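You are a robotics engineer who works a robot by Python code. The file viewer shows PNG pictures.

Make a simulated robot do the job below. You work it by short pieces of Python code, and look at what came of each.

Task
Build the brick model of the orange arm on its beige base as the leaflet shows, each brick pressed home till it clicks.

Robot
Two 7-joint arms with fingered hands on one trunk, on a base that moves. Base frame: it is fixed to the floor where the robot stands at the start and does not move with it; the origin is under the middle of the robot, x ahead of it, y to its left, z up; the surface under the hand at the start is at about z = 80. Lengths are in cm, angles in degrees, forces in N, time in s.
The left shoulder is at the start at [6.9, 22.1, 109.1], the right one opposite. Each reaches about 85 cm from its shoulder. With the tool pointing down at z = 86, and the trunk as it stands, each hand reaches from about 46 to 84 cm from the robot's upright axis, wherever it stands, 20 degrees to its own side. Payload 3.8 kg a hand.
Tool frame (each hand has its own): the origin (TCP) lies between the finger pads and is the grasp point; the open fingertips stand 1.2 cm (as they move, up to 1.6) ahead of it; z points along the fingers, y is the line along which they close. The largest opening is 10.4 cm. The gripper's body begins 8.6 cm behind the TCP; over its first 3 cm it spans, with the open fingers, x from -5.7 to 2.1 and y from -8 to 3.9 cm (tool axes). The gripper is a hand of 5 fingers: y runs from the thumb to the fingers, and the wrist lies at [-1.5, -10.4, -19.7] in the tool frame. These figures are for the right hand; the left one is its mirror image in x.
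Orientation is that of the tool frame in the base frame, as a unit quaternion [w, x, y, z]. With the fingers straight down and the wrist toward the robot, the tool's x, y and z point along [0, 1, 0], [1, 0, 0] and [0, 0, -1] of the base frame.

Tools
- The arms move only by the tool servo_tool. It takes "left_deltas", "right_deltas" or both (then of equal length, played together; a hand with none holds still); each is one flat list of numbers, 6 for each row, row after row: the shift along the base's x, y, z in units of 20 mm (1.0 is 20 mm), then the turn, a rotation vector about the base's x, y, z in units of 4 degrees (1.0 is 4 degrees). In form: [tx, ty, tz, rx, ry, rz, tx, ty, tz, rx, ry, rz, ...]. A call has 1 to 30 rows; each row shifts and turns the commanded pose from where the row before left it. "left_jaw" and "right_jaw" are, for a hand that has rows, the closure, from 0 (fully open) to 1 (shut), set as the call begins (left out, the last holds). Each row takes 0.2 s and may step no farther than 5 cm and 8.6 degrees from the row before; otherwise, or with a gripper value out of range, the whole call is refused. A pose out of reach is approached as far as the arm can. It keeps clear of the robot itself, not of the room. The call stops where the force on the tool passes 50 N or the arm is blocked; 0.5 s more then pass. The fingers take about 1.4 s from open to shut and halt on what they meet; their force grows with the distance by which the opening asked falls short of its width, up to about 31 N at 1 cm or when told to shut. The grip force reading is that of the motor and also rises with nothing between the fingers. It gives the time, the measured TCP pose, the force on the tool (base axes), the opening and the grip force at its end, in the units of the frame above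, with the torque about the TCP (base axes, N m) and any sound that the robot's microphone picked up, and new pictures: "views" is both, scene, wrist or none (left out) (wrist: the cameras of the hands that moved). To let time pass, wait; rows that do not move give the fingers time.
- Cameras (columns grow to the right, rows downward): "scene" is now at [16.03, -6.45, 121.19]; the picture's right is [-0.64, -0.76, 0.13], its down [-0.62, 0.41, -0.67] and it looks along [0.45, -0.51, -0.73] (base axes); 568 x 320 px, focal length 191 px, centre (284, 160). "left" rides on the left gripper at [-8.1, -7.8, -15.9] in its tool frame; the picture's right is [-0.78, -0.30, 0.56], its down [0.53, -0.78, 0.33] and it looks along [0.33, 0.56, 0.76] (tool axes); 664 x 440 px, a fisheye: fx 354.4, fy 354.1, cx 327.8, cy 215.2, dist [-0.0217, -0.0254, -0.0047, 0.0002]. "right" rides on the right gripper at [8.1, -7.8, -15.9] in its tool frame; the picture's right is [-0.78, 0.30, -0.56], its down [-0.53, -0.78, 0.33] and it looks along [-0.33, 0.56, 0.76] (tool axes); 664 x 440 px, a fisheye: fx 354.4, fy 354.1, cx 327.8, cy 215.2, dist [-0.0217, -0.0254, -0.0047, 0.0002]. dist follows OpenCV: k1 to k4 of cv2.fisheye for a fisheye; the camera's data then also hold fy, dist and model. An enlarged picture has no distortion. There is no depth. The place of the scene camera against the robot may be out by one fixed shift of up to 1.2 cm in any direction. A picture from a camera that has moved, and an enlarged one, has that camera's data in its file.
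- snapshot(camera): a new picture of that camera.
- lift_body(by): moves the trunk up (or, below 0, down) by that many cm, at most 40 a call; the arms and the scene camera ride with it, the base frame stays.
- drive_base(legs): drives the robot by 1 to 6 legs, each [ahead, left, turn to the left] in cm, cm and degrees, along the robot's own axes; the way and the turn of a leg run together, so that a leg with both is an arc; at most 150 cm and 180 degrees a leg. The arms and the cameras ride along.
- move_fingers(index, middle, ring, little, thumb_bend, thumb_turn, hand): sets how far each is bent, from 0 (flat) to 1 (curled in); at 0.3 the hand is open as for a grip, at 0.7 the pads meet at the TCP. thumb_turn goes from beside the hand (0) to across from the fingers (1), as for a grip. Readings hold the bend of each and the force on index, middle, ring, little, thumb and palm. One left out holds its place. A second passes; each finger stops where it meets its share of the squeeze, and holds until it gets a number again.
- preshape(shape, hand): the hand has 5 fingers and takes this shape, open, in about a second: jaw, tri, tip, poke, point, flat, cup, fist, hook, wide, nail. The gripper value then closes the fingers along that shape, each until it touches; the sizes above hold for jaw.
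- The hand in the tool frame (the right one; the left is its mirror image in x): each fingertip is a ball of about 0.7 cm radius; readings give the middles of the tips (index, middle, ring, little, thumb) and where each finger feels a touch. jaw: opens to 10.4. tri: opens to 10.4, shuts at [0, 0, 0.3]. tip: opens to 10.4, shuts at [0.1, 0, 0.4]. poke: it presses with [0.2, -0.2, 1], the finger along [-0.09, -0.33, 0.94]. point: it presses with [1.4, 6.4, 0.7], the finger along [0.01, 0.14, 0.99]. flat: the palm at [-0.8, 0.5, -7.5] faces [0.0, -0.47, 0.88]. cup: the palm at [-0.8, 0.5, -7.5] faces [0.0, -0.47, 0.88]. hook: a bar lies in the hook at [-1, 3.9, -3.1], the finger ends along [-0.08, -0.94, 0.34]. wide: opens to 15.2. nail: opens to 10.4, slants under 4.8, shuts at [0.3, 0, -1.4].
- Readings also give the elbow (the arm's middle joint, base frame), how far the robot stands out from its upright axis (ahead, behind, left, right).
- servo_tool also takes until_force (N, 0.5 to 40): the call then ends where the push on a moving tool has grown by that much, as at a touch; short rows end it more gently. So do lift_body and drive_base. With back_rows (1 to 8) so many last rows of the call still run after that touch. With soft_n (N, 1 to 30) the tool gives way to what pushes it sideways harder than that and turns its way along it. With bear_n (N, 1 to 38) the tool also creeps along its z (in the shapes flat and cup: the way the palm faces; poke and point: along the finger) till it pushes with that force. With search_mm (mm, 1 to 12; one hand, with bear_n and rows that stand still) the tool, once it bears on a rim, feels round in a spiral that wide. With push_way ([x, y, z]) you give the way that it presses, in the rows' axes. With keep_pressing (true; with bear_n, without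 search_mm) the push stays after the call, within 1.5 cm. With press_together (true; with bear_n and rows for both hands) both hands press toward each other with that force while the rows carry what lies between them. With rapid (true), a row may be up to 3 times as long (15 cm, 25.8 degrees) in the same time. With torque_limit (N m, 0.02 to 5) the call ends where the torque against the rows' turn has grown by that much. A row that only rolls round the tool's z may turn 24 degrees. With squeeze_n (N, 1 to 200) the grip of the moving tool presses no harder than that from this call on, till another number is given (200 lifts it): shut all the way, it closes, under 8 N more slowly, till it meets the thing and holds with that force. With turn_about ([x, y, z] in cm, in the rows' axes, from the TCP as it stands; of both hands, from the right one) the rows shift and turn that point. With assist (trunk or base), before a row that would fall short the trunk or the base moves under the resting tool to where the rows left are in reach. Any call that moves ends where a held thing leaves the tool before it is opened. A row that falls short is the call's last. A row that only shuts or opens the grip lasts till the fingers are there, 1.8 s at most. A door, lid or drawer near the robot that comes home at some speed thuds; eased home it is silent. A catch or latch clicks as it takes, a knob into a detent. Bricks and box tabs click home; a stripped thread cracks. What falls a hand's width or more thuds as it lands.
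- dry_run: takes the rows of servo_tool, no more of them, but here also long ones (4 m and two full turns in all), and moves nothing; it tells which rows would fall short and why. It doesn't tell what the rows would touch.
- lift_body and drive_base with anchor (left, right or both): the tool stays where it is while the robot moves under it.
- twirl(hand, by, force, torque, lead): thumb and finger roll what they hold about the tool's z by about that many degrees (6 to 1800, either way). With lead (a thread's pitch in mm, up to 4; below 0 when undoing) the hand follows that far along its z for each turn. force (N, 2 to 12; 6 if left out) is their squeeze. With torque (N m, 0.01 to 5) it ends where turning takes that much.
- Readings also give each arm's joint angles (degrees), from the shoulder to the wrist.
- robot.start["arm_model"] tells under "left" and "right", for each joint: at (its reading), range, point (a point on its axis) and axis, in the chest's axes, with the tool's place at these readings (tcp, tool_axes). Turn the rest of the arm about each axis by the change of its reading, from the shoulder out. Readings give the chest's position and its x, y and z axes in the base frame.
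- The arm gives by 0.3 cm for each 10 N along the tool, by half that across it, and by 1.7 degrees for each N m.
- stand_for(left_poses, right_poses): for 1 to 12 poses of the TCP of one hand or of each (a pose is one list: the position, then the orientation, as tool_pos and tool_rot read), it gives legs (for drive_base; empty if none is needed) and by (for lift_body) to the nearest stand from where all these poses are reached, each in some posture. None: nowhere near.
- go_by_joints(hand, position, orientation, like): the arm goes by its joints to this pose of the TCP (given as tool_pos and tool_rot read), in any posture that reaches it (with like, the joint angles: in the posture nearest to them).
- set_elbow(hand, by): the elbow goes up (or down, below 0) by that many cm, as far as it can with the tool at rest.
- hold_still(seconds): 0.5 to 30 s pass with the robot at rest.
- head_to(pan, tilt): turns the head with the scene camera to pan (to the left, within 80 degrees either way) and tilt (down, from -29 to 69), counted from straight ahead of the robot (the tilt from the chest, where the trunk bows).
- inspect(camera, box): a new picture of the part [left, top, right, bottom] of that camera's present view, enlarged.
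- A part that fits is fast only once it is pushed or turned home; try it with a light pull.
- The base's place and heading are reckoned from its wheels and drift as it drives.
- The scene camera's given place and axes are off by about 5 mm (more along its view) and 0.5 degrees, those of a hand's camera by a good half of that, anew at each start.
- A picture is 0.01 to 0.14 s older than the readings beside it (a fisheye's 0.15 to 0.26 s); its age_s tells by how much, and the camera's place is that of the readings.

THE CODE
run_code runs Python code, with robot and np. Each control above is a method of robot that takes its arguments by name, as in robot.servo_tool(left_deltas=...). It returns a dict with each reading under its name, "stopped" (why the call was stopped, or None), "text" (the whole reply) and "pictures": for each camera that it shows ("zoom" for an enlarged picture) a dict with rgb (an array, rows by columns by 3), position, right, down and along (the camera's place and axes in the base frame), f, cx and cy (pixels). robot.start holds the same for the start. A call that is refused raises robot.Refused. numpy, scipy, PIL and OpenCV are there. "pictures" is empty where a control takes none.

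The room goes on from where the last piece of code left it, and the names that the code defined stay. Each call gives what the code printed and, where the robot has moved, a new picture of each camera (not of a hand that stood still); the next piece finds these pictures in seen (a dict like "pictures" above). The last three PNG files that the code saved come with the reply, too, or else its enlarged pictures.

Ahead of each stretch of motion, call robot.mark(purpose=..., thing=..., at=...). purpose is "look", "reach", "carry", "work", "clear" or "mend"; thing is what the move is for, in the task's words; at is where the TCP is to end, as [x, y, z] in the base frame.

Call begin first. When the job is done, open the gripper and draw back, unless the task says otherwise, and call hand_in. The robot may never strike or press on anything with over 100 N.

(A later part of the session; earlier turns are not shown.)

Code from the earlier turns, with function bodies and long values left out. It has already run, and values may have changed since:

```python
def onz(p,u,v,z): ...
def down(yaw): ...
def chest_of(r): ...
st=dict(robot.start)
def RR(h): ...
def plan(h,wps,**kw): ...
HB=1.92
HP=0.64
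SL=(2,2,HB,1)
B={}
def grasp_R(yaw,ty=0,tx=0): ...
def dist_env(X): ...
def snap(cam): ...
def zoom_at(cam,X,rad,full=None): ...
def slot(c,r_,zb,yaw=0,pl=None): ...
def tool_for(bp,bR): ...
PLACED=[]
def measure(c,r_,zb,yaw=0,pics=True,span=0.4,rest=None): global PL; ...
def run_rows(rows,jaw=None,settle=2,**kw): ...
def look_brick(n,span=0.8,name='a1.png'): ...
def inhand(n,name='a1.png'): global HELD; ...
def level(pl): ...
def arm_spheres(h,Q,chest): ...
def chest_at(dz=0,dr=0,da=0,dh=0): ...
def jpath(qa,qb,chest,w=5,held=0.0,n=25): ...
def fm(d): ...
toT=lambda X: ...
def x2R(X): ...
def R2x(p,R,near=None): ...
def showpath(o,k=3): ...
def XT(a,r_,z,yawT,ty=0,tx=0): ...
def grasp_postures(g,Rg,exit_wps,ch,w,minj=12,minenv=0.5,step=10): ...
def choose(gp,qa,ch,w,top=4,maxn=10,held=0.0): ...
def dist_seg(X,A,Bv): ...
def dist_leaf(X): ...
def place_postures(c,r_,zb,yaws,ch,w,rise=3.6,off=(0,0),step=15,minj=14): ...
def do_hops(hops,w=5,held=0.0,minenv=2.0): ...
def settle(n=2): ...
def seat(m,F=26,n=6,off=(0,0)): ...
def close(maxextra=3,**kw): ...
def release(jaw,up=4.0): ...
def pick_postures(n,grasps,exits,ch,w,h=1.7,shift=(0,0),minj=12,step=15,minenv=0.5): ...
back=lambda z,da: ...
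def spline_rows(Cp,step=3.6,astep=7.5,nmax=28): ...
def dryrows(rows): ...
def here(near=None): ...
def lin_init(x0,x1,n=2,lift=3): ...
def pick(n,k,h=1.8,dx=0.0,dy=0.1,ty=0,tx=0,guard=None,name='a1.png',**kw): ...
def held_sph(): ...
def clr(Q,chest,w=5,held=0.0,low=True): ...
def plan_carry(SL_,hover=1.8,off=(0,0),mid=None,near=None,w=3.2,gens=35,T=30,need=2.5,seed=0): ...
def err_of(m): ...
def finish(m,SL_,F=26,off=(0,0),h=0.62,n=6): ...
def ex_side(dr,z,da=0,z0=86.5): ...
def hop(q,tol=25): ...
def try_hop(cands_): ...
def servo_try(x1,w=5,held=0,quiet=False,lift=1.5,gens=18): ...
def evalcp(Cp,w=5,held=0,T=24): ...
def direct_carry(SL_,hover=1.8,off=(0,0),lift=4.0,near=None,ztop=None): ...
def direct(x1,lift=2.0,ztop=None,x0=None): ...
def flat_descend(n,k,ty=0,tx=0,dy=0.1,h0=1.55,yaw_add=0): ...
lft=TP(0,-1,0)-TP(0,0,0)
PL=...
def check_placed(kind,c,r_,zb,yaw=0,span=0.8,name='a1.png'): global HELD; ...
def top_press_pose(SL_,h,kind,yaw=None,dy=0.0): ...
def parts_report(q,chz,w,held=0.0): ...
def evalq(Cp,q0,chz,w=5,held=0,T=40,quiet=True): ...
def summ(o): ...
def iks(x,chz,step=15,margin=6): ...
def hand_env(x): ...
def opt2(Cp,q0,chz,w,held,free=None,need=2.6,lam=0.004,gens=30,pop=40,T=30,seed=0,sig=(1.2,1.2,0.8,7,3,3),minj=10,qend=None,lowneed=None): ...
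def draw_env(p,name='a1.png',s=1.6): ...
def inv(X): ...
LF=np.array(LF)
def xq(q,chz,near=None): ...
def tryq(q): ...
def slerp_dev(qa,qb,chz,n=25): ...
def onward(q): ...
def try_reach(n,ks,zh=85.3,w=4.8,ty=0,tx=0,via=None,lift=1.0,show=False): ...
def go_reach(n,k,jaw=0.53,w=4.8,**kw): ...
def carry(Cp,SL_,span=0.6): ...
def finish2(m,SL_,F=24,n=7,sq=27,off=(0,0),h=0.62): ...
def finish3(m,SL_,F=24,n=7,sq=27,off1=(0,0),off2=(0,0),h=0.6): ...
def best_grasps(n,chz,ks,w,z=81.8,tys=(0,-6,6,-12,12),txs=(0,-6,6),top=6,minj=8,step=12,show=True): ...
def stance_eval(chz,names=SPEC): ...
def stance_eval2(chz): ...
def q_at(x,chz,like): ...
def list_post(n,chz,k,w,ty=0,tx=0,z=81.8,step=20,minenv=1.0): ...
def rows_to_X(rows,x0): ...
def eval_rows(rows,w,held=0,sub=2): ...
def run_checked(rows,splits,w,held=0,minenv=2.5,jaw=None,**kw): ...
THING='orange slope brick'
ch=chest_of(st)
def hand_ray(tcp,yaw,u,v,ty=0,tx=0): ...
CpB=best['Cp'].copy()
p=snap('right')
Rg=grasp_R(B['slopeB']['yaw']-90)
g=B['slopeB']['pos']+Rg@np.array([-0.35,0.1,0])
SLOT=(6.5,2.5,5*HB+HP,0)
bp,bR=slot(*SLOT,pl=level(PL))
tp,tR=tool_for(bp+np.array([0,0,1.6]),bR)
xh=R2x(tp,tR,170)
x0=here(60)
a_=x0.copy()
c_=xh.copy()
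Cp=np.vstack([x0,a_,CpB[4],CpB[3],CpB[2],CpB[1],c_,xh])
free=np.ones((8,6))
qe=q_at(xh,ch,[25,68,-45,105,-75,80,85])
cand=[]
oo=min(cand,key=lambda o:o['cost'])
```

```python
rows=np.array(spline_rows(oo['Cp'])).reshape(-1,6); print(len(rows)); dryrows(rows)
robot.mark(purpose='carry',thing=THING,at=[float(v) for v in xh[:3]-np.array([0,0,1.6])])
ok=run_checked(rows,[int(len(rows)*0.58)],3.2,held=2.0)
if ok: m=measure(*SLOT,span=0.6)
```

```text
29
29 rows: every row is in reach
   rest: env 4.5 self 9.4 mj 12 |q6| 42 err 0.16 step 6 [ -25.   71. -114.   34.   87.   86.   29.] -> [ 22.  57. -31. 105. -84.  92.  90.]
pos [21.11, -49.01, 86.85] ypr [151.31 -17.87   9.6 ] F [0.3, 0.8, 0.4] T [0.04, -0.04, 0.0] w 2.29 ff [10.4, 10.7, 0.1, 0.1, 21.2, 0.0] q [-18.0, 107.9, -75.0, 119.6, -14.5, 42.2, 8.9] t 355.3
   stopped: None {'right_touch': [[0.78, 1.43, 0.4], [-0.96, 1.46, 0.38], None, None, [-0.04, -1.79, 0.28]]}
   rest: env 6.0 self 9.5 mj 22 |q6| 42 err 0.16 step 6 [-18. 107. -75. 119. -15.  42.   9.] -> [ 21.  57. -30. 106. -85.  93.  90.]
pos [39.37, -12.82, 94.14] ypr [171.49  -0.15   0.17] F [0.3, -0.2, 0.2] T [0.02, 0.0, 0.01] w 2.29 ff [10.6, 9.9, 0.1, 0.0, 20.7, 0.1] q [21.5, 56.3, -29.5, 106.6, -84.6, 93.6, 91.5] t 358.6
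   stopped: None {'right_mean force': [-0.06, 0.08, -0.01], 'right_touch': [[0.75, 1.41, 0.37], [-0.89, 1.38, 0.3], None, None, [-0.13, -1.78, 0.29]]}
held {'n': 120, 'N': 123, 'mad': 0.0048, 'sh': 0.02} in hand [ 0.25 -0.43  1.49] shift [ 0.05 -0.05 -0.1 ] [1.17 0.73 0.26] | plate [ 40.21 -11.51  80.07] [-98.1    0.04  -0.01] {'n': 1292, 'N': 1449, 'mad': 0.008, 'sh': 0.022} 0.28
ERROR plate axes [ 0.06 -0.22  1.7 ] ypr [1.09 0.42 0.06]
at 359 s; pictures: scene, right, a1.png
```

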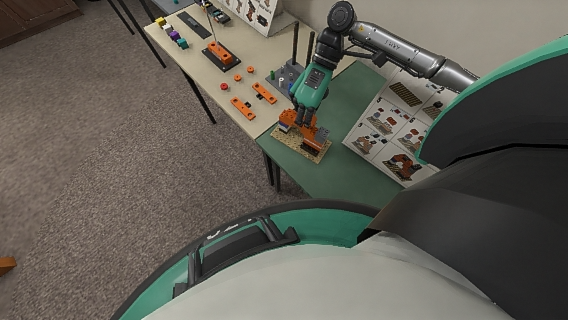

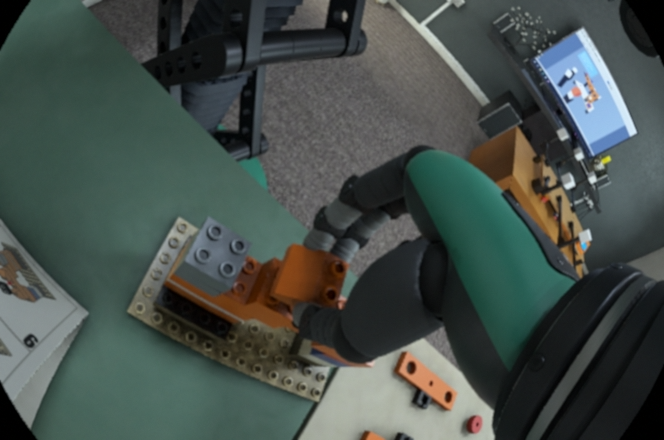

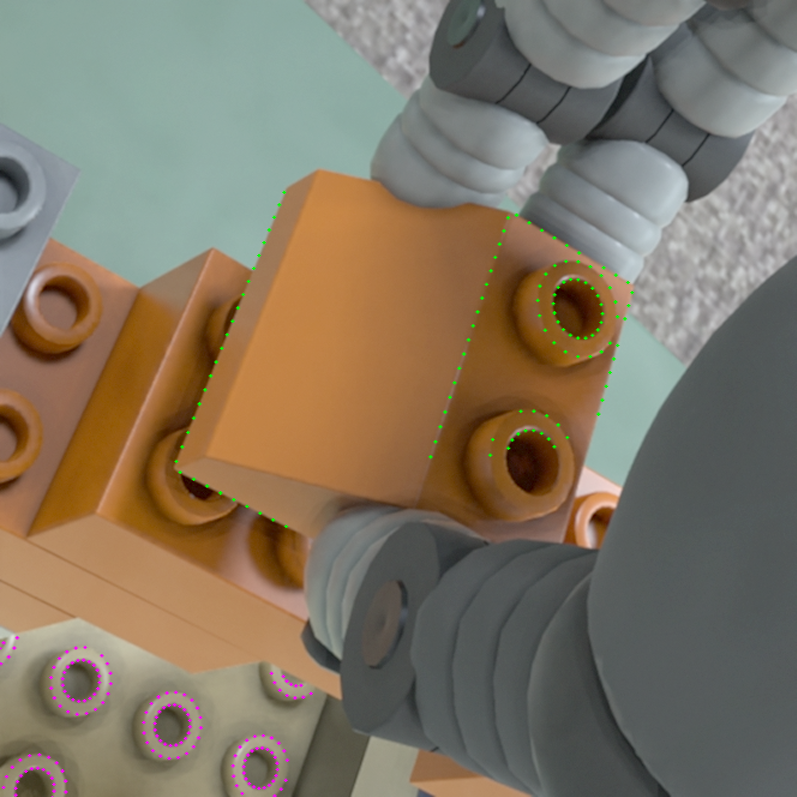

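```python
m,clicked=finish3(m,SLOT); print(clicked)
```

```text
pos [39.67, -12.95, 93.18] ypr [170.59  -0.13   0.34] F [-0.5, 0.1, -0.4] T [0.02, 0.03, 0.0] w 2.29 ff [10.9, 9.7, 0.0, 0.0, 20.4, 0.0] q [20.8, 56.1, -30.0, 105.4, -85.3, 92.4, 91.0] t 359.6
   stopped: None {'right_mean force': [0.06, 0.26, -0.48], 'right_touch': [[0.88, 1.35, 0.35], [-0.88, 1.36, 0.29], None, None, [0.06, -1.88, 0.28]]}
held {'n': 124, 'N': 128, 'mad': 0.0045, 'sh': 0.021} in hand [ 0.15 -0.22  1.74] shift [-0.1   0.21  0.25] [-1.42 -0.15 -0.21] | plate [ 40.09 -11.39  79.9 ] [-98.32   0.22  -0.13] {'n': 1249, 'N': 1425, 'mad': 0.008, 'sh': 0.022} 0.28
ERROR plate axes [ 0.13 -0.    0.67] ypr [-1.   -0.07 -0.03]
pos [39.68, -12.72, 92.78] ypr [171.4   -0.06   0.25] F [0.7, -1.2, 0.3] T [0.0, 0.01, 0.01] w 2.29 ff [10.8, 9.8, 0.0, 0.1, 20.5, 0.1] q [21.5, 55.2, -30.7, 104.4, -85.9, 93.0, 90.1] t 360.2
   stopped: None {'right_touch': [[0.8, 1.48, 0.41], [-0.92, 1.33, 0.26], None, None, [-0.03, -1.79, 0.3]]}
pos [39.66, -12.76, 92.17] ypr [171.49   0.07  -0.09] F [1.8, -3.0, 25.9] T [-0.02, -0.06, -0.01] w 2.29 ff [15.0, 13.5, 0.0, 0.0, 30.0, 0.0] q [21.4, 54.8, -31.1, 103.7, -86.5, 92.4, 89.2] t 362.1
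   stopped: None {'right_mean force': [0.81, -1.39, 18.16], 'right_touch': [[0.87, 1.46, 0.37], [-0.99, 1.36, 0.29], None, None, [0.02, -1.83, 0.39]], 'heard': 'click'}
held {'n': 107, 'N': 117, 'mad': 0.0059, 'sh': 0.019} in hand [ 0.21 -0.41  1.4 ] shift [ 0.07 -0.19 -0.34] [ 0.96 -0.29  0.11] | plate [ 40.33 -11.5   79.97] [-98.15  -0.01   0.24] {'n': 1261, 'N': 1427, 'mad': 0.0066, 'sh': 0.023} 0.28
ERROR plate axes [-0.04 -0.03 -0.08] ypr [ 0.69  0.29 -0.06]
True
at 362 s; pictures: scene, right, a1.png
```

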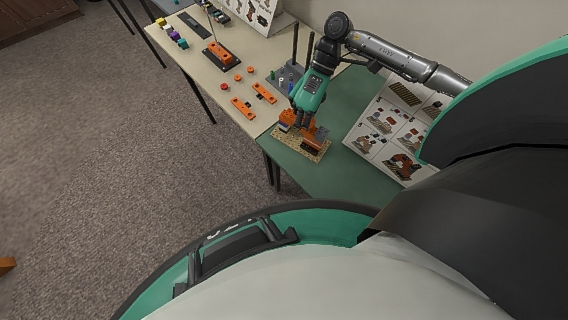

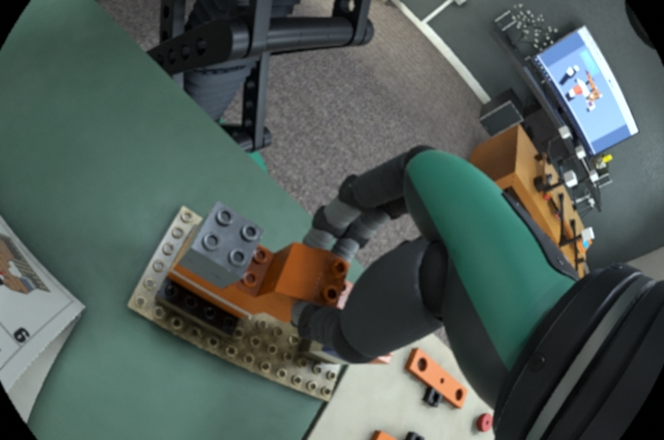

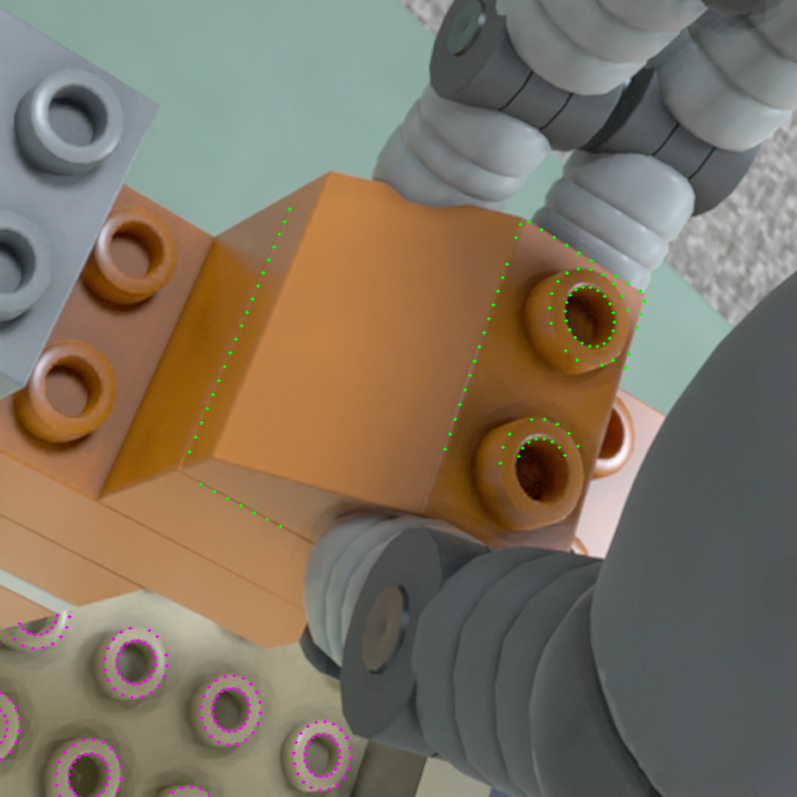

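```python
PLACED.append((SL,6.5,2.5,5*HB+HP,0))
_=release(0.53,up=3.0)
ch=chest_of(st)
b=B['slopeA']
for dz,dh in ((0,0),(-5,0),(-10,0),(0,10),(0,20)):
    chz=chest_at(dz,0,0,dh); print('dz',dz,'dh',dh)
    for ty in (0,-6,-12):
        line=''
        for tx in (0,3,6):
            x=np.array([b['pos'][0],b['pos'][1],81.7,b['yaw']-90,ty,tx]); x[:3]+=x2R(x)[:,0]*-0.32*np.array([1,1,0])
            Q=iks(x,chz,step=3,margin=4); Q=Q[(Q[:,5]>0)&(Q[:,4]<0)]
            if len(Q)==0: line+=' none'; continue
            e=clr(Q,chz,4.6,0)[0]; i=e.argmax(); line+='  %.1f %s'%(e[i],np.round(Q[i,[0,2,3]]))
        print('   ty',ty,line)
```

```text
pos [39.76, -12.78, 94.83] ypr [171.4   -0.14   0.34] F [-0.3, -0.1, 0.4] T [0.01, -0.03, 0.01] w 4.91 ff [0.0, 0.1, 0.1, 0.0, 0.0, 0.1] q [22.9, 56.4, -29.8, 106.3, -83.9, 94.4, 92.1] t 363.7
   stopped: None {}
dz 0 dh 0
   ty 0   -2.1 [  86. -137.   83.]  -1.2 [  90. -140.   82.]  -0.5 [  84. -133.   80.]
   ty -6   -1.3 [  88. -139.   79.]  -0.5 [  90. -141.   78.]  0.3 [  87. -136.   76.]
   ty -12   -0.7 [  87. -140.   74.]  0.2 [  89. -141.   73.]  1.0 [  90. -143.   71.]
dz -5 dh 0
   ty 0   -1.6 [-48. -12.  92.]  -0.9 [-46. -13.  91.]  -0.0 [-47. -16.  89.]
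   ty -6   -1.0 [-55. -11.  88.]  -0.2 [-54. -10.  87.]  0.7 [-53. -12.  85.]
   ty -12   -0.5 [-59.   2.  84.]  0.4 [-58.  -3.  83.]  1.2 [-58.  -4.  81.]
dz -10 dh 0
   ty 0   -1.8 [-28. -29. 100.]  -1.0 [-22. -30.  99.]  -0.2 [-24. -31.  98.]
   ty -6   -1.2 [-35. -25.  97.]  -0.3 [-35. -26.  96.]  0.5 [-34. -27.  94.]
   ty -12   -0.6 [-33. -16.  93.]  0.2 [-34. -18.  92.]  1.1 [-35. -19.  90.]
dz 0 dh 10
   ty 0   -1.4 [-43. -24.  88.]  -0.6 [-50. -23.  86.]  0.2 [-52. -24.  85.]
   ty -6   -0.7 [-57. -13.  84.]  0.1 [-55. -15.  83.]  1.0 [-54. -17.  82.]
   ty -12   -0.5 [  75. -126.   80.]  0.3 [  90. -141.   79.]  1.5 [-62.  -6.  77.]
dz 0 dh 20
   ty 0   -1.4 [-13. -66.  90.]  -0.6 [-20. -62.  89.]  0.3 [162. 116.  87.]
   ty -6   -0.7 [ -0. -73.  87.]  0.2 [161. 121.  86.]  1.0 [-18. -61.  84.]
   ty -12   -0.1 [148. 135.  84.]  0.8 [150. 133.  82.]  1.7 [151. 132.  81.]
at 364 s; pictures: scene, right
```

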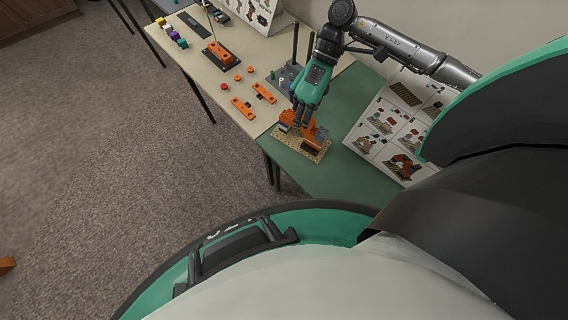

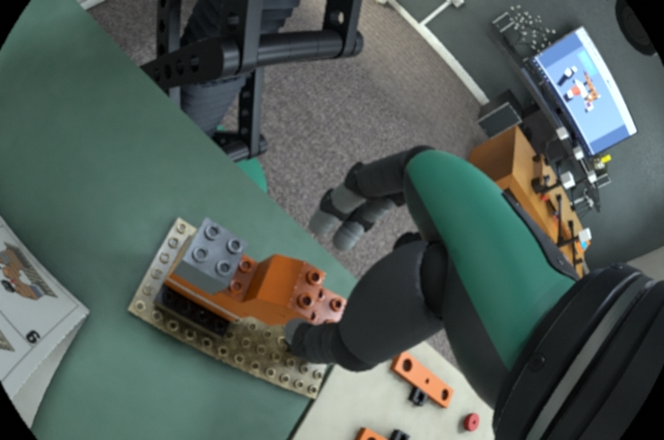

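```python
for dl in (0,-8,-14):
    print('skew',dl)
    for ty in (-6,-12,-16):
        line=''
        for tx in (0,3,6):
            x=np.array([b['pos'][0],b['pos'][1],81.7,b['yaw']-90+dl,ty,tx]); x[:3]+=x2R(x)[:,0]*-0.2*np.array([1,1,0])
            Q=iks(x,ch,step=3,margin=4); Q=Q[(Q[:,5]>0)&(Q[:,4]<0)&(Q[:,0]>20)&(Q[:,0]<100)]
            if len(Q)==0: line+=' none'; continue
            e=clr(Q,ch,4.8,0)[0]; i=e.argmax(); j=np.abs(Q[:,2]+105).argmin(); line+='  %.1f %s (%.1f)'%(e[i],np.round(Q[i,[0,2,3]]),e[j])
        print('   ty',ty,line)
x=np.array([b['pos'][0],b['pos'][1],81.7,b['yaw']-90-8,-12,3]); q=q_at(x,ch,[80,60,-125,70,-100,55,-70]); print(q)
A,Rr_=arm_spheres('right',q[None],ch); print(np.c_[np.array([toT(a) for a in A[0]]),Rr_,dist_env(A[0])-Rr_].round(1))
```

```text
skew 0
   ty -6   -1.2 [  88. -138.   78.] (-1.7)  -0.4 [  90. -140.   77.] (-0.8)  0.5 [  92. -142.   76.] (0.0)
   ty -12   -0.6 [  88. -139.   74.] (-1.1)  0.2 [  89. -141.   72.] (-0.3)  1.0 [  90. -142.   71.] (0.5)
   ty -16   -0.4 [  88. -141.   70.] (-1.0)  0.5 [  88. -142.   68.] (-0.1)  1.3 [  86. -138.   67.] (0.7)
skew -8
   ty -6   -0.6 [  89. -141.   75.] (-1.2)  0.2 [  91. -143.   74.] (-0.4)  0.9 [  89. -139.   73.] (0.4)
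   ty -12   0.0 [  88. -142.   69.] (-0.6)  0.8 [  86. -138.   68.] (0.2)  1.6 [  87. -139.   67.] (1.0)
   ty -16   0.4 [  85. -139.   65.] (-0.3)  1.1 [  86. -140.   64.] (0.5)  1.9 [  86. -141.   62.] (1.3)
skew -14
   ty -6   -0.2 [  87. -139.   72.] (-0.7)  0.6 [  89. -141.   71.] (0.0)  1.3 [  91. -143.   70.] (0.8)
   ty -12   0.5 [  86. -140.   65.] (-0.1)  1.3 [  87. -141.   65.] (0.6)  2.0 [  88. -142.   63.] (1.4)
   ty -16   0.9 [  85. -141.   61.] (0.1)  1.6 [  86. -143.   59.] (0.9)  2.3 [  84. -139.   58.] (1.6)
[  80.11   69.23 -128.17   67.51 -109.67   63.03  -68.17]
[[ 42.8  20.9 103.5   2.9   3.4]
 [ 42.3  21.8 104.6   2.9   2.4]
 [ 41.8  22.7 105.7   2.9   1.6]
 [ 41.3  23.6 106.8   2.9   1. ]
 [ 40.8  24.6 107.9   2.9   0.7]
 [ 40.3  25.5 109.    2.9   0.8]
 [ 39.9  26.4 110.1   2.9   1.2]
 [ 39.4  27.4 111.1   2.9   1.8]
 [ 38.9  28.3 112.2   2.9   2.7]
 [ 38.4  29.2 113.3   2.9   3.7]
 [ 37.9  30.1 114.4   2.9   4.7]
 [ 37.5  31.1 115.5   2.9   5.8]
 [ 37.   32.  116.6   2.9   6.9]
 [ 36.5  32.9 117.7   2.9   8.1]
 [ 35.7  33.6 118.5   3.6   8.3]
 [ 33.7  35.6 120.8   3.6  11.1]
 [ 31.6  37.5 123.2   3.6  14. ]
 [ 30.3  38.7 124.6   7.   12.5]
 [  4.9  41.  128.3   5.   34.7]
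 [ 12.7  40.3 127.2   5.   27.6]
 [ 20.5  39.6 126.    5.   21.1]
 [ 28.4  38.9 124.9   5.   15.6]
 [ 45.6  19.1 102.5   3.4   6. ]
 [ 41.6  19.3 100.7   3.4   3.5]]
at 364 s; pictures: none, as the robot has not moved
```

```python
aA,rA,_=toT(b['pos']); yA=b['yaw']+20-90-12+360
qn=np.array(st['right_joint angles']); x0=here(180)
xg=XT(aA,rA,81.8,yA,-12,5); xhv=XT(aA-0.2,rA-1.5,85.0,yA,-12,5)
Cp=np.array([x0,XT(20,9,95,215),XT(33,8,92,265,-3,1),XT(45,12,87.5,310,-9,3),XT(aA-0.8,rA-6,85.6,yA-3,-12,5),xhv])
free=np.ones((6,6)); free[0]=0; free[-1]=0; free[-2]=0.3
cand=[]
for sd_ in range(2):
    oo=opt2(Cp,qn,ch,5.0,0,free=free,need=4.0,gens=30,T=45,sig=(2,2,1.5,10,3,3),lam=0.01,lowneed=1.5,minj=8,seed=sd_,qend=np.array([86,68,-135,72,-100,60,-62])); cand.append(oo)
    o2=evalq(np.array([xhv,(2*xhv+xg)/3,(xhv+2*xg)/3,xg]),oo['Q'][-1],ch,5.0,0,T=6)
    print(round(oo['cost'],2),summ(oo),'\n   down:',summ(o2))
oo=min(cand,key=lambda o:o['cost']); showpath(oo,3)
```

```text
3.26 env 2.9 self 23.2 mj 2 |q6| 70 err 0.20 step 6 [ 23.  56. -30. 105. -84.  94.  91.] -> [  84.   71. -125.   69. -107.   70.  -70.] 
   down: env 1.5 self 28.7 mj 21 |q6| 64 err 0.01 step 1 [  84.   71. -125.   69. -107.   70.  -70.] -> [  79.   69. -126.   65. -105.   64.  -69.]
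3.3 env 2.9 self 22.5 mj 2 |q6| 69 err 0.21 step 7 [ 23.  56. -30. 105. -84.  94.  91.] -> [  85.   71. -127.   69. -107.   69.  -70.] 
   down: env 1.5 self 28.7 mj 20 |q6| 64 err 0.01 step 1 [  85.   71. -127.   69. -107.   69.  -70.] -> [  80.   69. -127.   65. -105.   64.  -69.]
    [12.9 11.8 94.8] [191.   0.  -0.] [ 23.  56. -30. 105. -84.  94.  91.] env 6.6 low 1.0
    [17.2  9.6 95.8] [205.   1.  -2.] [ 39.  53. -41.  91. -81. 105.  75.] env 6.9 low 1.5
    [21.3  8.1 96.2] [217.   0.  -3.] [ 55.  52. -59.  77. -78. 110.  58.] env 8.5 low 3.8
    [25.2  7.2 96.1] [228.  -1.  -4.] [ 69.  49. -78.  64. -75. 112.  39.] env 9.3 low 7.6
    [28.9  6.8 95.6] [238.  -3.  -5.] [ 78.  44. -94.  52. -72. 112.  20.] env 7.5 low 11.3
    [32.3  6.8 94.9] [248.  -5.  -6.] [  82.   38. -106.   39.  -72.  113.    2.] env 6.6 low 11.0
    [35.4  7.1 94.1] [258.  -6.  -6.] [  81.   32. -111.   27.  -75.  113.  -16.] env 6.4 low 10.2
    [38.2  7.8 93.2] [268.  -7.  -6.] [  79.   28. -114.   19.  -80.  110.  -32.] env 7.0 low 9.4
    [40.7  8.7 92.3] [278.  -8.  -5.] [  79.   31. -116.   23.  -83.  105.  -41.] env 7.6 low 8.5
    [42.9 10.1 91.4] [287.  -9.  -4.] [  81.   37. -118.   32.  -87.  100.  -45.] env 7.2 low 7.6
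    [45.  11.9 90.5] [295. -10.  -2.] [  82.   44. -120.   41.  -90.   94.  -50.] env 6.7 low 6.8
    [46.8 14.1 89.6] [303. -10.  -0.] [  84.   50. -121.   48.  -93.   89.  -55.] env 6.1 low 5.8
    [48.3 16.7 88.6] [309. -11.   2.] [  85.   56. -122.   55.  -97.   84.  -59.] env 5.6 low 4.7
    [49.5 19.5 87.5] [316. -11.   4.] [  85.   62. -123.   60. -100.   79.  -64.] env 4.5 low 3.5
    [50.3 22.6 86.1] [322. -12.   5.] [  85.   68. -124.   65. -104.   73.  -68.] env 3.5 low 2.1
    [50.6 24.8 85. ] [326. -12.   5.] [  84.   71. -125.   69. -107.   70.  -70.] env 2.9 low 0.9
at 364 s; pictures: none, as the robot has not moved
```

```python
for P1,P2,P3 in (((17,9,95.5,230,0,0),(27,8,89,280,0,0),(43,12,86.5,315,-8,3)),((18,10,95.5,225,3,-4),(27,9,88,275,3,-4),(43,12,86,315,-8,3)),((19,9,95,215,3,-5),(29,8,87.5,270,4,-5),(43,12,86,315,-8,3))):
    Cp=np.array([x0,XT(*P1),XT(*P2),XT(*P3),XT(aA-0.8,rA-6,85.4,yA-3,-12,5),xhv])
    oo=evalq(Cp,qn,ch,5.0,0,T=45); print(summ(oo),'q4min %.0f q6max %.0f low %.1f'%(oo['Q'][:,3].min(),oo['Q'][:,5].max(),oo['low'][:-5].min()))
showpath(oo,3)
```

```text
env 1.7 self 24.1 mj 5 |q6| 75 err 0.15 step 7 [ 23.  56. -30. 105. -84.  94.  91.] -> [  63.   73.  -95.   69. -116.   75.  -72.] q4min 64 q6max 110 low -0.1
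env 1.8 self 24.1 mj 4 |q6| 74 err 0.19 step 7 [ 23.  56. -30. 105. -84.  94.  91.] -> [  66.   73. -100.   69. -115.   74.  -72.] q4min 64 q6max 111 low -0.1
env 1.8 self 24.1 mj 4 |q6| 74 err 0.20 step 7 [ 23.  56. -30. 105. -84.  94.  91.] -> [  67.   73. -101.   69. -115.   74.  -72.] q4min 63 q6max 111 low -0.1
    [12.9 11.8 94.8] [191.   0.  -0.] [ 23.  56. -30. 105. -84.  94.  91.] env 6.6 low 1.0
    [16.5 10.3 94.5] [206.   2.  -3.] [ 37.  53. -42.  91. -82. 105.  75.] env 6.8 low 0.2
    [19.9  9.4 93.5] [222.   3.  -4.] [ 53.  51. -61.  78. -81. 110.  56.] env 8.0 low 1.4
    [23.1  8.9 92. ] [237.   3.  -4.] [ 64.  47. -78.  69. -82. 111.  38.] env 8.0 low 4.1
    [26.2  8.8 90.4] [252.   2.  -4.] [ 68.  45. -87.  64. -88. 111.  21.] env 6.5 low 5.9
    [29.2  8.9 89. ] [265.   2.  -4.] [ 69.  44. -90.  63. -95. 109.   6.] env 5.4 low 5.2
    [32.1  9.3 87.9] [277.   0.  -3.] [  69.   46.  -93.   64. -101.  106.   -7.] env 5.1 low 4.2
    [35.  10.  87.2] [288.  -2.  -1.] [  70.   49.  -95.   65. -105.  101.  -19.] env 5.4 low 3.5
    [37.8 11.  86.6] [297.  -3.  -0.] [  70.   52.  -97.   66. -109.   97.  -29.] env 5.7 low 3.0
    [40.4 12.2 86.3] [305.  -6.   1.] [  70.   55.  -98.   66. -111.   93.  -40.] env 5.0 low 2.5
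    [43.  13.8 86. ] [311.  -7.   2.] [  70.   58.  -99.   65. -112.   89.  -49.] env 3.6 low 2.2
    [45.3 15.7 85.8] [316.  -9.   3.] [  70.   61.  -99.   64. -113.   85.  -56.] env 2.5 low 1.9
    [47.4 17.9 85.6] [320. -10.   4.] [  69.   64. -100.   64. -113.   82.  -63.] env 1.9 low 1.6
    [49.1 20.3 85.4] [323. -11.   5.] [  68.   67. -100.   64. -113.   79.  -68.] env 2.0 low 1.4
    [50.2 22.9 85.2] [325. -12.   5.] [  68.   70. -101.   66. -114.   76.  -71.] env 2.4 low 1.1
    [50.6 24.8 85. ] [326. -12.   5.] [  67.   73. -101.   69. -115.   74.  -72.] env 2.5 low 0.9
at 364 s; pictures: none, as the robot has not moved
```

```python
xpre=XT(aA-1.0,rA-7,86.5,yA-3,-12,5)
Qp=iks(xpre,ch,step=4); Qp=Qp[(Qp[:,5]>0)&(Qp[:,4]<0)&(Qp[:,0]>50)&(Qp[:,0]<100)]
for q in Qp:
    o2=evalq(np.array([xpre,(xpre+xhv)/2,xhv,xhv,xg]),q,ch,5.0,0,T=14); print(summ(o2), 'elbow',toT(arm_spheres('right',q[None],ch)[0][0,17]).round(1))
```

```text
env 1.7 self 28.2 mj 8 |q6| 60 err 0.04 step 3 [  92.   59. -139.   61.  -93.   70.  -69.] -> [  87.   66. -139.   65.  -99.   60.  -68.] elbow [ 29.6  33.4 126.9]
env 1.6 self 28.3 mj 13 |q6| 62 err 0.04 step 2 [  89.   61. -133.   61.  -97.   72.  -69.] -> [  84.   67. -134.   65. -102.   62.  -69.] elbow [ 29.7  34.  126.2]
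env 1.5 self 28.3 mj 19 |q6| 63 err 0.03 step 2 [  86.   62. -127.   61. -100.   73.  -69.] -> [  80.   68. -128.   65. -104.   63.  -69.] elbow [ 29.8  34.6 125.6]
env 1.4 self 28.3 mj 25 |q6| 65 err 0.03 step 2 [  82.   63. -120.   61. -104.   75.  -69.] -> [  76.   69. -122.   65. -107.   65.  -70.] elbow [ 29.8  35.2 124.9]
env 1.3 self 28.3 mj 31 |q6| 66 err 0.03 step 2 [  78.   64. -112.   61. -107.   77.  -70.] -> [  72.   70. -116.   65. -109.   66.  -70.] elbow [ 29.8  35.8 124.1]
env 1.1 self 28.3 mj 36 |q6| 68 err 0.03 step 2 [  73.   65. -105.   61. -110.   79.  -71.] -> [  67.   71. -108.   65. -112.   68.  -71.] elbow [ 29.8  36.3 123.4]
env 1.0 self 28.2 mj 34 |q6| 70 err 0.03 step 2 [  68.   65.  -97.   61. -114.   81.  -71.] -> [  61.   71. -100.   65. -114.   70.  -71.] elbow [ 29.7  36.8 122.6]
env 0.8 self 28.1 mj 33 |q6| 71 err 0.03 step 2 [  63.   65.  -89.   61. -117.   82.  -72.] -> [  56.   71.  -92.   65. -117.   71.  -72.] elbow [ 29.6  37.2 121.8]
env 0.5 self 27.9 mj 31 |q6| 72 err 0.03 step 2 [  58.   65.  -81.   61. -121.   84.  -73.] -> [  50.   71.  -84.   65. -119.   72.  -73.] elbow [ 29.4  37.5 121. ]
env 0.3 self 27.7 mj 29 |q6| 74 err 0.03 step 2 [  53.   65.  -73.   61. -124.   86.  -74.] -> [  44.   71.  -76.   65. -122.   74.  -74.] elbow [ 29.2  37.9 120.1]
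at 364 s; pictures: none, as the robot has not moved
```

```python
qpre=Qp[1]
xm=XT(36,9.5,88,292,-2,0)
Cp=np.array([x0,XT(16,10,96.3,205,1,-2),XT(22,9,94.5,230,3,-4),XT(29,8.5,89.5,268,2,-3),xm])
oo=evalq(Cp,qn,ch,5.0,0,T=35); print(summ(oo),'low %.1f'%oo['low'].min())
print(fm(jpath(oo['Q'][-1],qpre,ch,w=5.0)))
rows=np.array(spline_rows(Cp)).reshape(-1,6); dryrows(rows)
```

```text
env 5.6 self 24.1 mj 4 |q6| 94 err 0.05 step 5 [ 23.  56. -30. 105. -84.  94.  91.] -> [  71.   50.  -95.   66. -107.  100.  -23.] low 1.0
env 4.0 envmid 4.0 low 2.4 self 26.4 dev 1.0 sink 0.0 dq 45.6 L 17.1 tilt 13.0
16 rows: every row is in reach
at 364 s; pictures: scene
```

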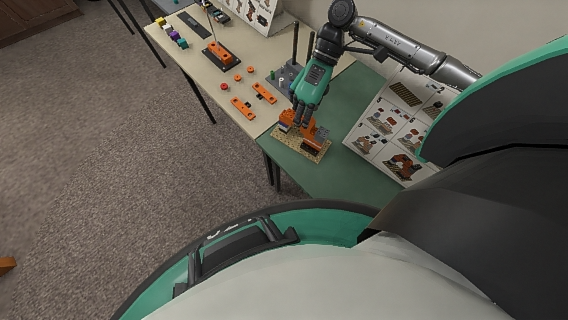

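```python
robot.mark(purpose='reach',thing=THING,at=[float(v) for v in xg[:3]])
r=run_rows(rows,jaw=0.5,settle=0)
ok=do_hops([qpre],w=5.2,minenv=3.0)
_=settle(1)
_=look_brick('slopeA',span=1.2); print(toT(B['slopeA']['pos']),B['slopeA']['yaw']+20)
z=zoom_at('scene',inv(LF[3]),12); draw_env(z,'a2.png',s=1.8)
```

```text
pos [62.27, -18.53, 88.06] ypr [-87.59   0.05  -2.18] F [0.3, 0.8, -0.6] T [-0.01, -0.01, 0.01] w 5.11 ff [0.0, 0.0, 0.1, 0.1, 0.0, 0.1] q [71.4, 50.9, -95.2, 66.7, -106.8, 100.5, -23.7] t 367.3
   stopped: None {}
pos [71.73, -32.7, 86.58] ypr [-57.44   4.87 -12.1 ] F [0.8, 0.5, 0.3] T [0.02, -0.01, 0.03] w 5.12 ff [0.1, 0.0, 0.1, 0.1, 0.0, 0.0] q [87.2, 61.6, -128.8, 60.4, -99.1, 72.7, -69.7] t 368.9
   stopped: None {}
   off from planned posture 4.1
slopeA [ 69.99 -39.71  79.85] moved [-0.21 -0.19 -0.07] yaw 48.43 was 48.48 {'n': 155, 'N': 158, 'mad': 0.0026, 'sh': 0.018, 's': 0.6}
[50.66 26.52 79.85] 68.43386905736905
at 369 s; pictures: scene, right, a1.png, a2.png
```

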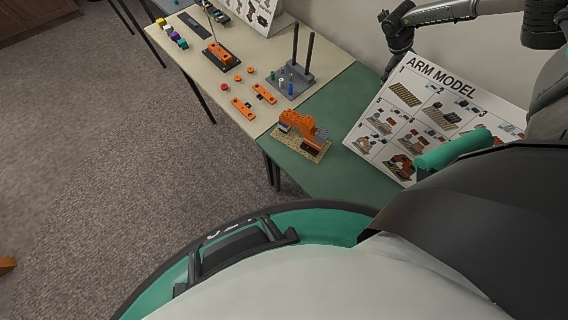

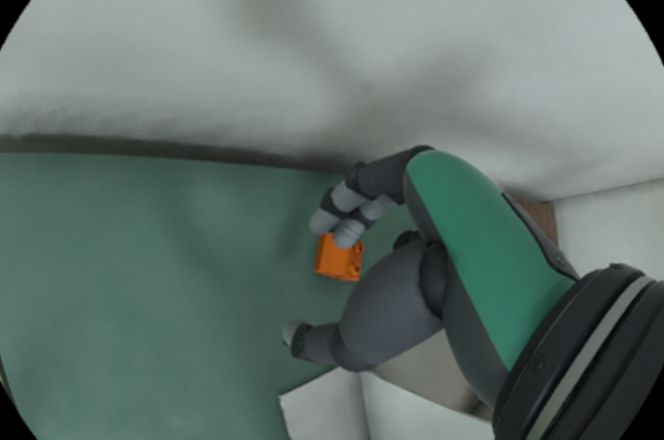

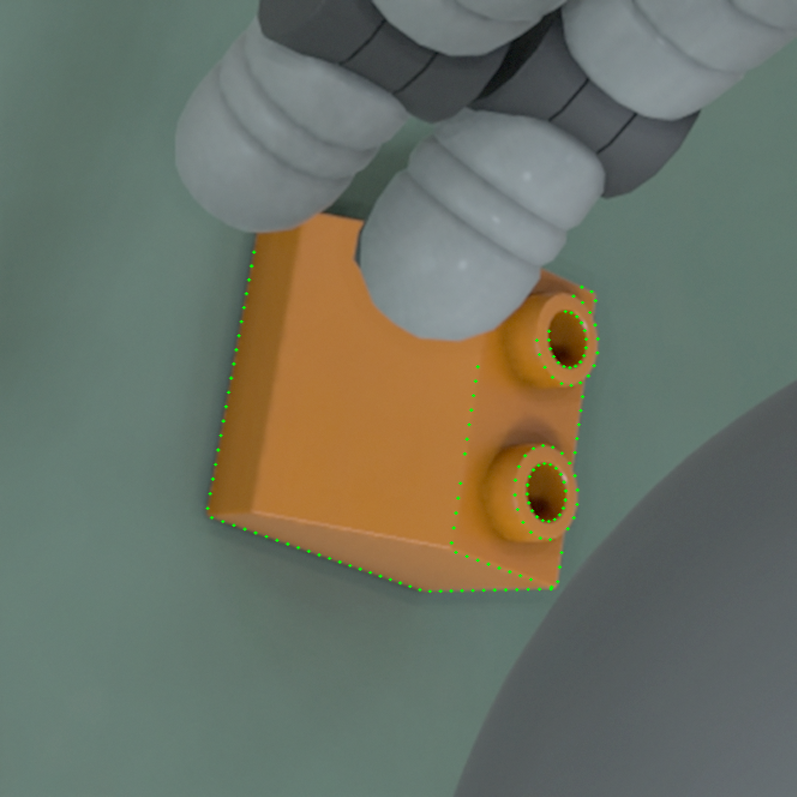

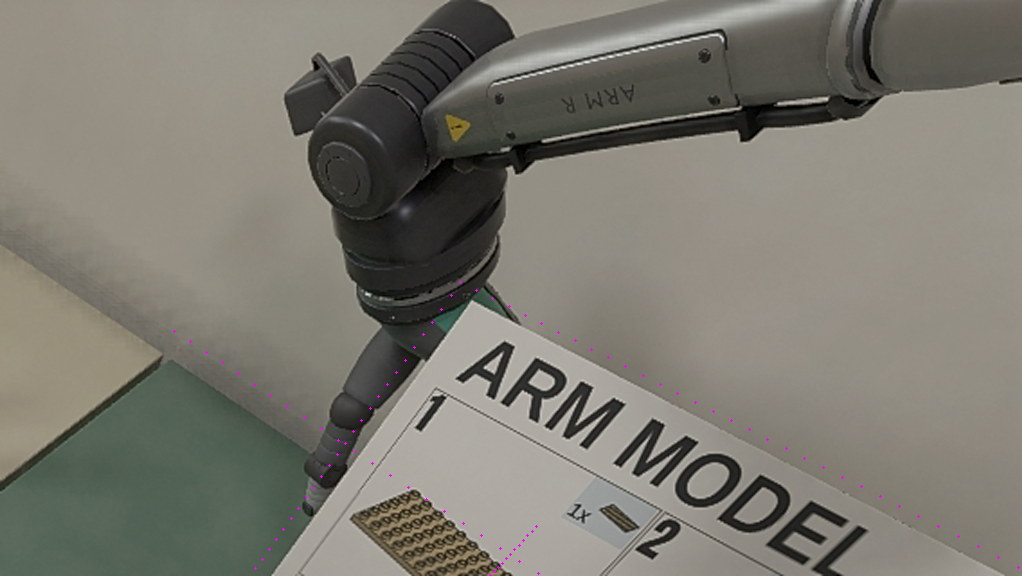

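```python
b=B['slopeA']; SK=-11
def grasp_x(b,k,skew,ty,tx,h,dx,dy=0.1):
    yw=b['yaw']+90*k+skew; D=down(yw)
    return np.r_[np.array([b['pos'][0],b['pos'][1],80+h])+D@np.array([dx,dy,0]),yw,ty,tx]
xg=grasp_x(b,-1,SK,-12,5,1.75,-0.02)
xhv=xg.copy(); xhv[:3]+=np.array([0,0,2.9])+lft*0.5
x0=here(-50); Cp=np.array([x0,x0+(xhv-x0)*0.4,x0+(xhv-x0)*0.85+np.array([0,0,0.3,0,0,0]),xhv])
oo=evalq(Cp,st['right_joint angles'],ch,5.2,0,T=10,quiet=False)
o2=evalq(np.array([xhv,(2*xhv+xg)/3,(xhv+2*xg)/3,xg]),oo['Q'][-1],ch,5.2,0,T=6,quiet=False)
rows=np.array(spline_rows(Cp,step=2.0)).reshape(-1,6)
r=run_rows(rows)
_=look_brick('slopeA',span=0.8)
z=zoom_at('scene',inv(LF[3]),12); draw_env(z,'a2.png',s=1.8)
```

```text
env 2.7 self 28.3 mj 17 |q6| 67 err 0.02 step 2 [  87.   62. -129.   61.  -99.   73.  -69.] -> [  87.   72. -130.   70. -107.   67.  -70.]
env 1.5 self 28.8 mj 17 |q6| 63 err 0.01 step 1 [  87.   72. -130.   70. -107.   67.  -70.] -> [  82.   69. -130.   66. -104.   63.  -69.]
pos [70.1, -39.24, 84.48] ypr [-53.9   4.8 -12.1] F [0.3, 0.1, 0.1] T [0.01, 0.02, -0.02] w 5.12 ff [0.1, 0.1, 0.1, 0.0, 0.0, 0.1] q [83.1, 73.1, -124.3, 69.6, -108.5, 68.6, -70.5] t 370.8
   stopped: None {'right_mean force': [0.11, 0.12, -0.02]}
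slopeA [ 69.86 -39.71  79.95] moved [-0.14  0.    0.09] yaw 48.47 was 48.43 {'n': 186, 'N': 187, 'mad': 0.004, 'sh': 0.02, 's': 0.71}
at 371 s; pictures: scene, right, a1.png, a2.png
```

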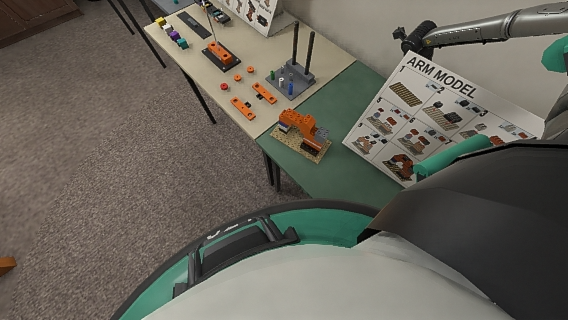

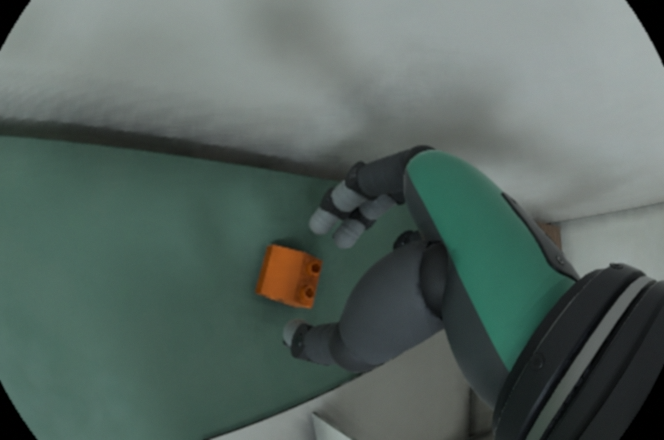

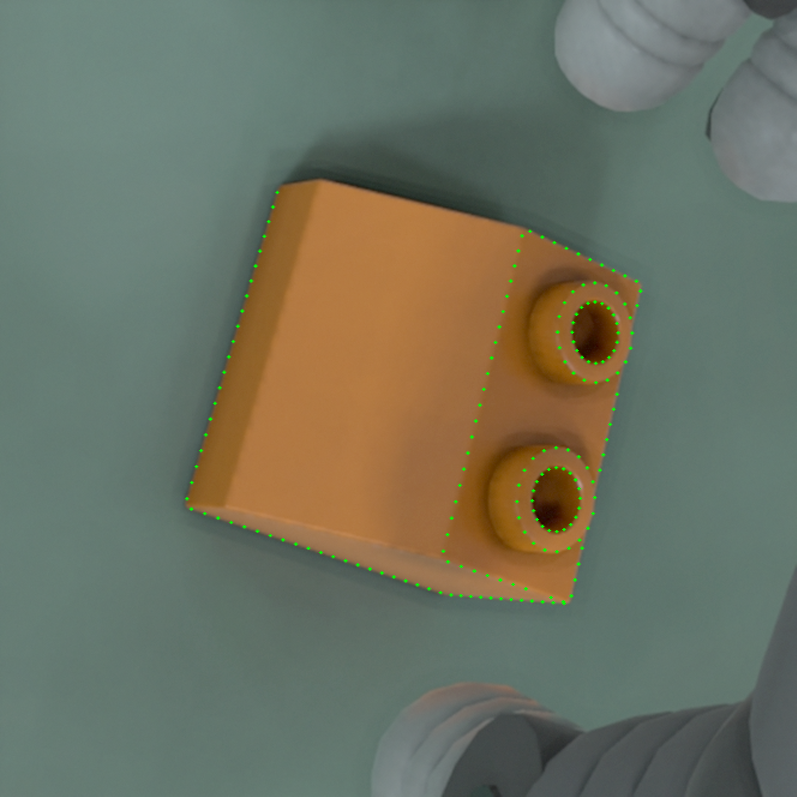

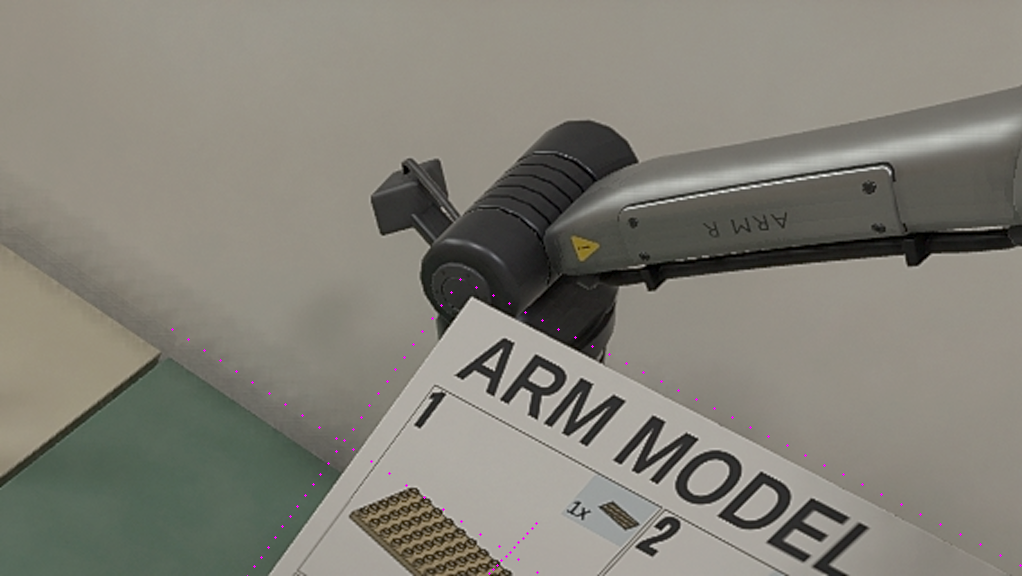

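```python
b=B['slopeA']; xg=grasp_x(b,-1,SK,-12,5,1.75,-0.05)
x0=here(-50); xm=(x0+xg)/2; xm[:2]=xg[:2]
rows=np.array(plan('right',[(xm[:3],x2R(xg)),(xg[:3],x2R(xg))],step=1.2,blend=0.4)).reshape(-1,6)
oo=eval_rows(rows,5.1); print(summ(oo))
r=run_rows(rows,settle=0)
_=close(squeeze_n=22)
_=inhand('slopeA')
z=zoom_at('scene',inv(LF[3]),12); draw_env(z,'a2.png',s=1.8)
```

```text
env 1.3 self 28.8 mj 22 |q6| 64 err 0.00 step 1 [  83.   73. -124.   70. -109.   69.  -70.] -> [  78.   70. -125.   67. -107.   64.  -69.]
pos [70.08, -39.82, 81.84] ypr [-53.3    4.94 -12.29] F [-0.5, -1.3, -0.3] T [-0.02, -0.02, 0.03] w 5.12 ff [0.0, 0.1, 0.1, 0.0, 0.0, 0.0] q [75.8, 70.9, -120.5, 65.8, -108.3, 65.3, -70.6] t 371.9
   stopped: None {}
pos [70.07, -39.83, 81.86] ypr [-53.53   4.84 -12.08] F [0.9, -0.3, 0.2] T [-0.02, 0.01, 0.0] w 2.54 ff [11.2, 9.5, 0.1, 0.0, 20.7, 0.0] q [75.8, 70.9, -120.5, 65.9, -108.4, 65.3, -70.5] t 373.6
   stopped: None {'right_mean force': [0.15, -0.09, 0.0], 'right_touch': [[0.79, 1.47, 0.39], [-0.98, 1.6, 0.41], None, None, [0.02, -1.71, 0.24]]}
in hand [ 0.59 -0.21  1.9 ] world [ 69.99 -39.43  79.9 ] [44.08 -0.81  2.14] {'n': 118, 'N': 122, 'mad': 0.0039, 'sh': 0.015} tips [[0.81, 1.76, 0.43], [-0.89, 1.96, 0.43], [-2.52, -0.68, -6.04], [-3.51, -0.79, -6.69], [-0.01, -2.19, 0.22]]
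at 374 s; pictures: scene, right, a1.png, a2.png
```

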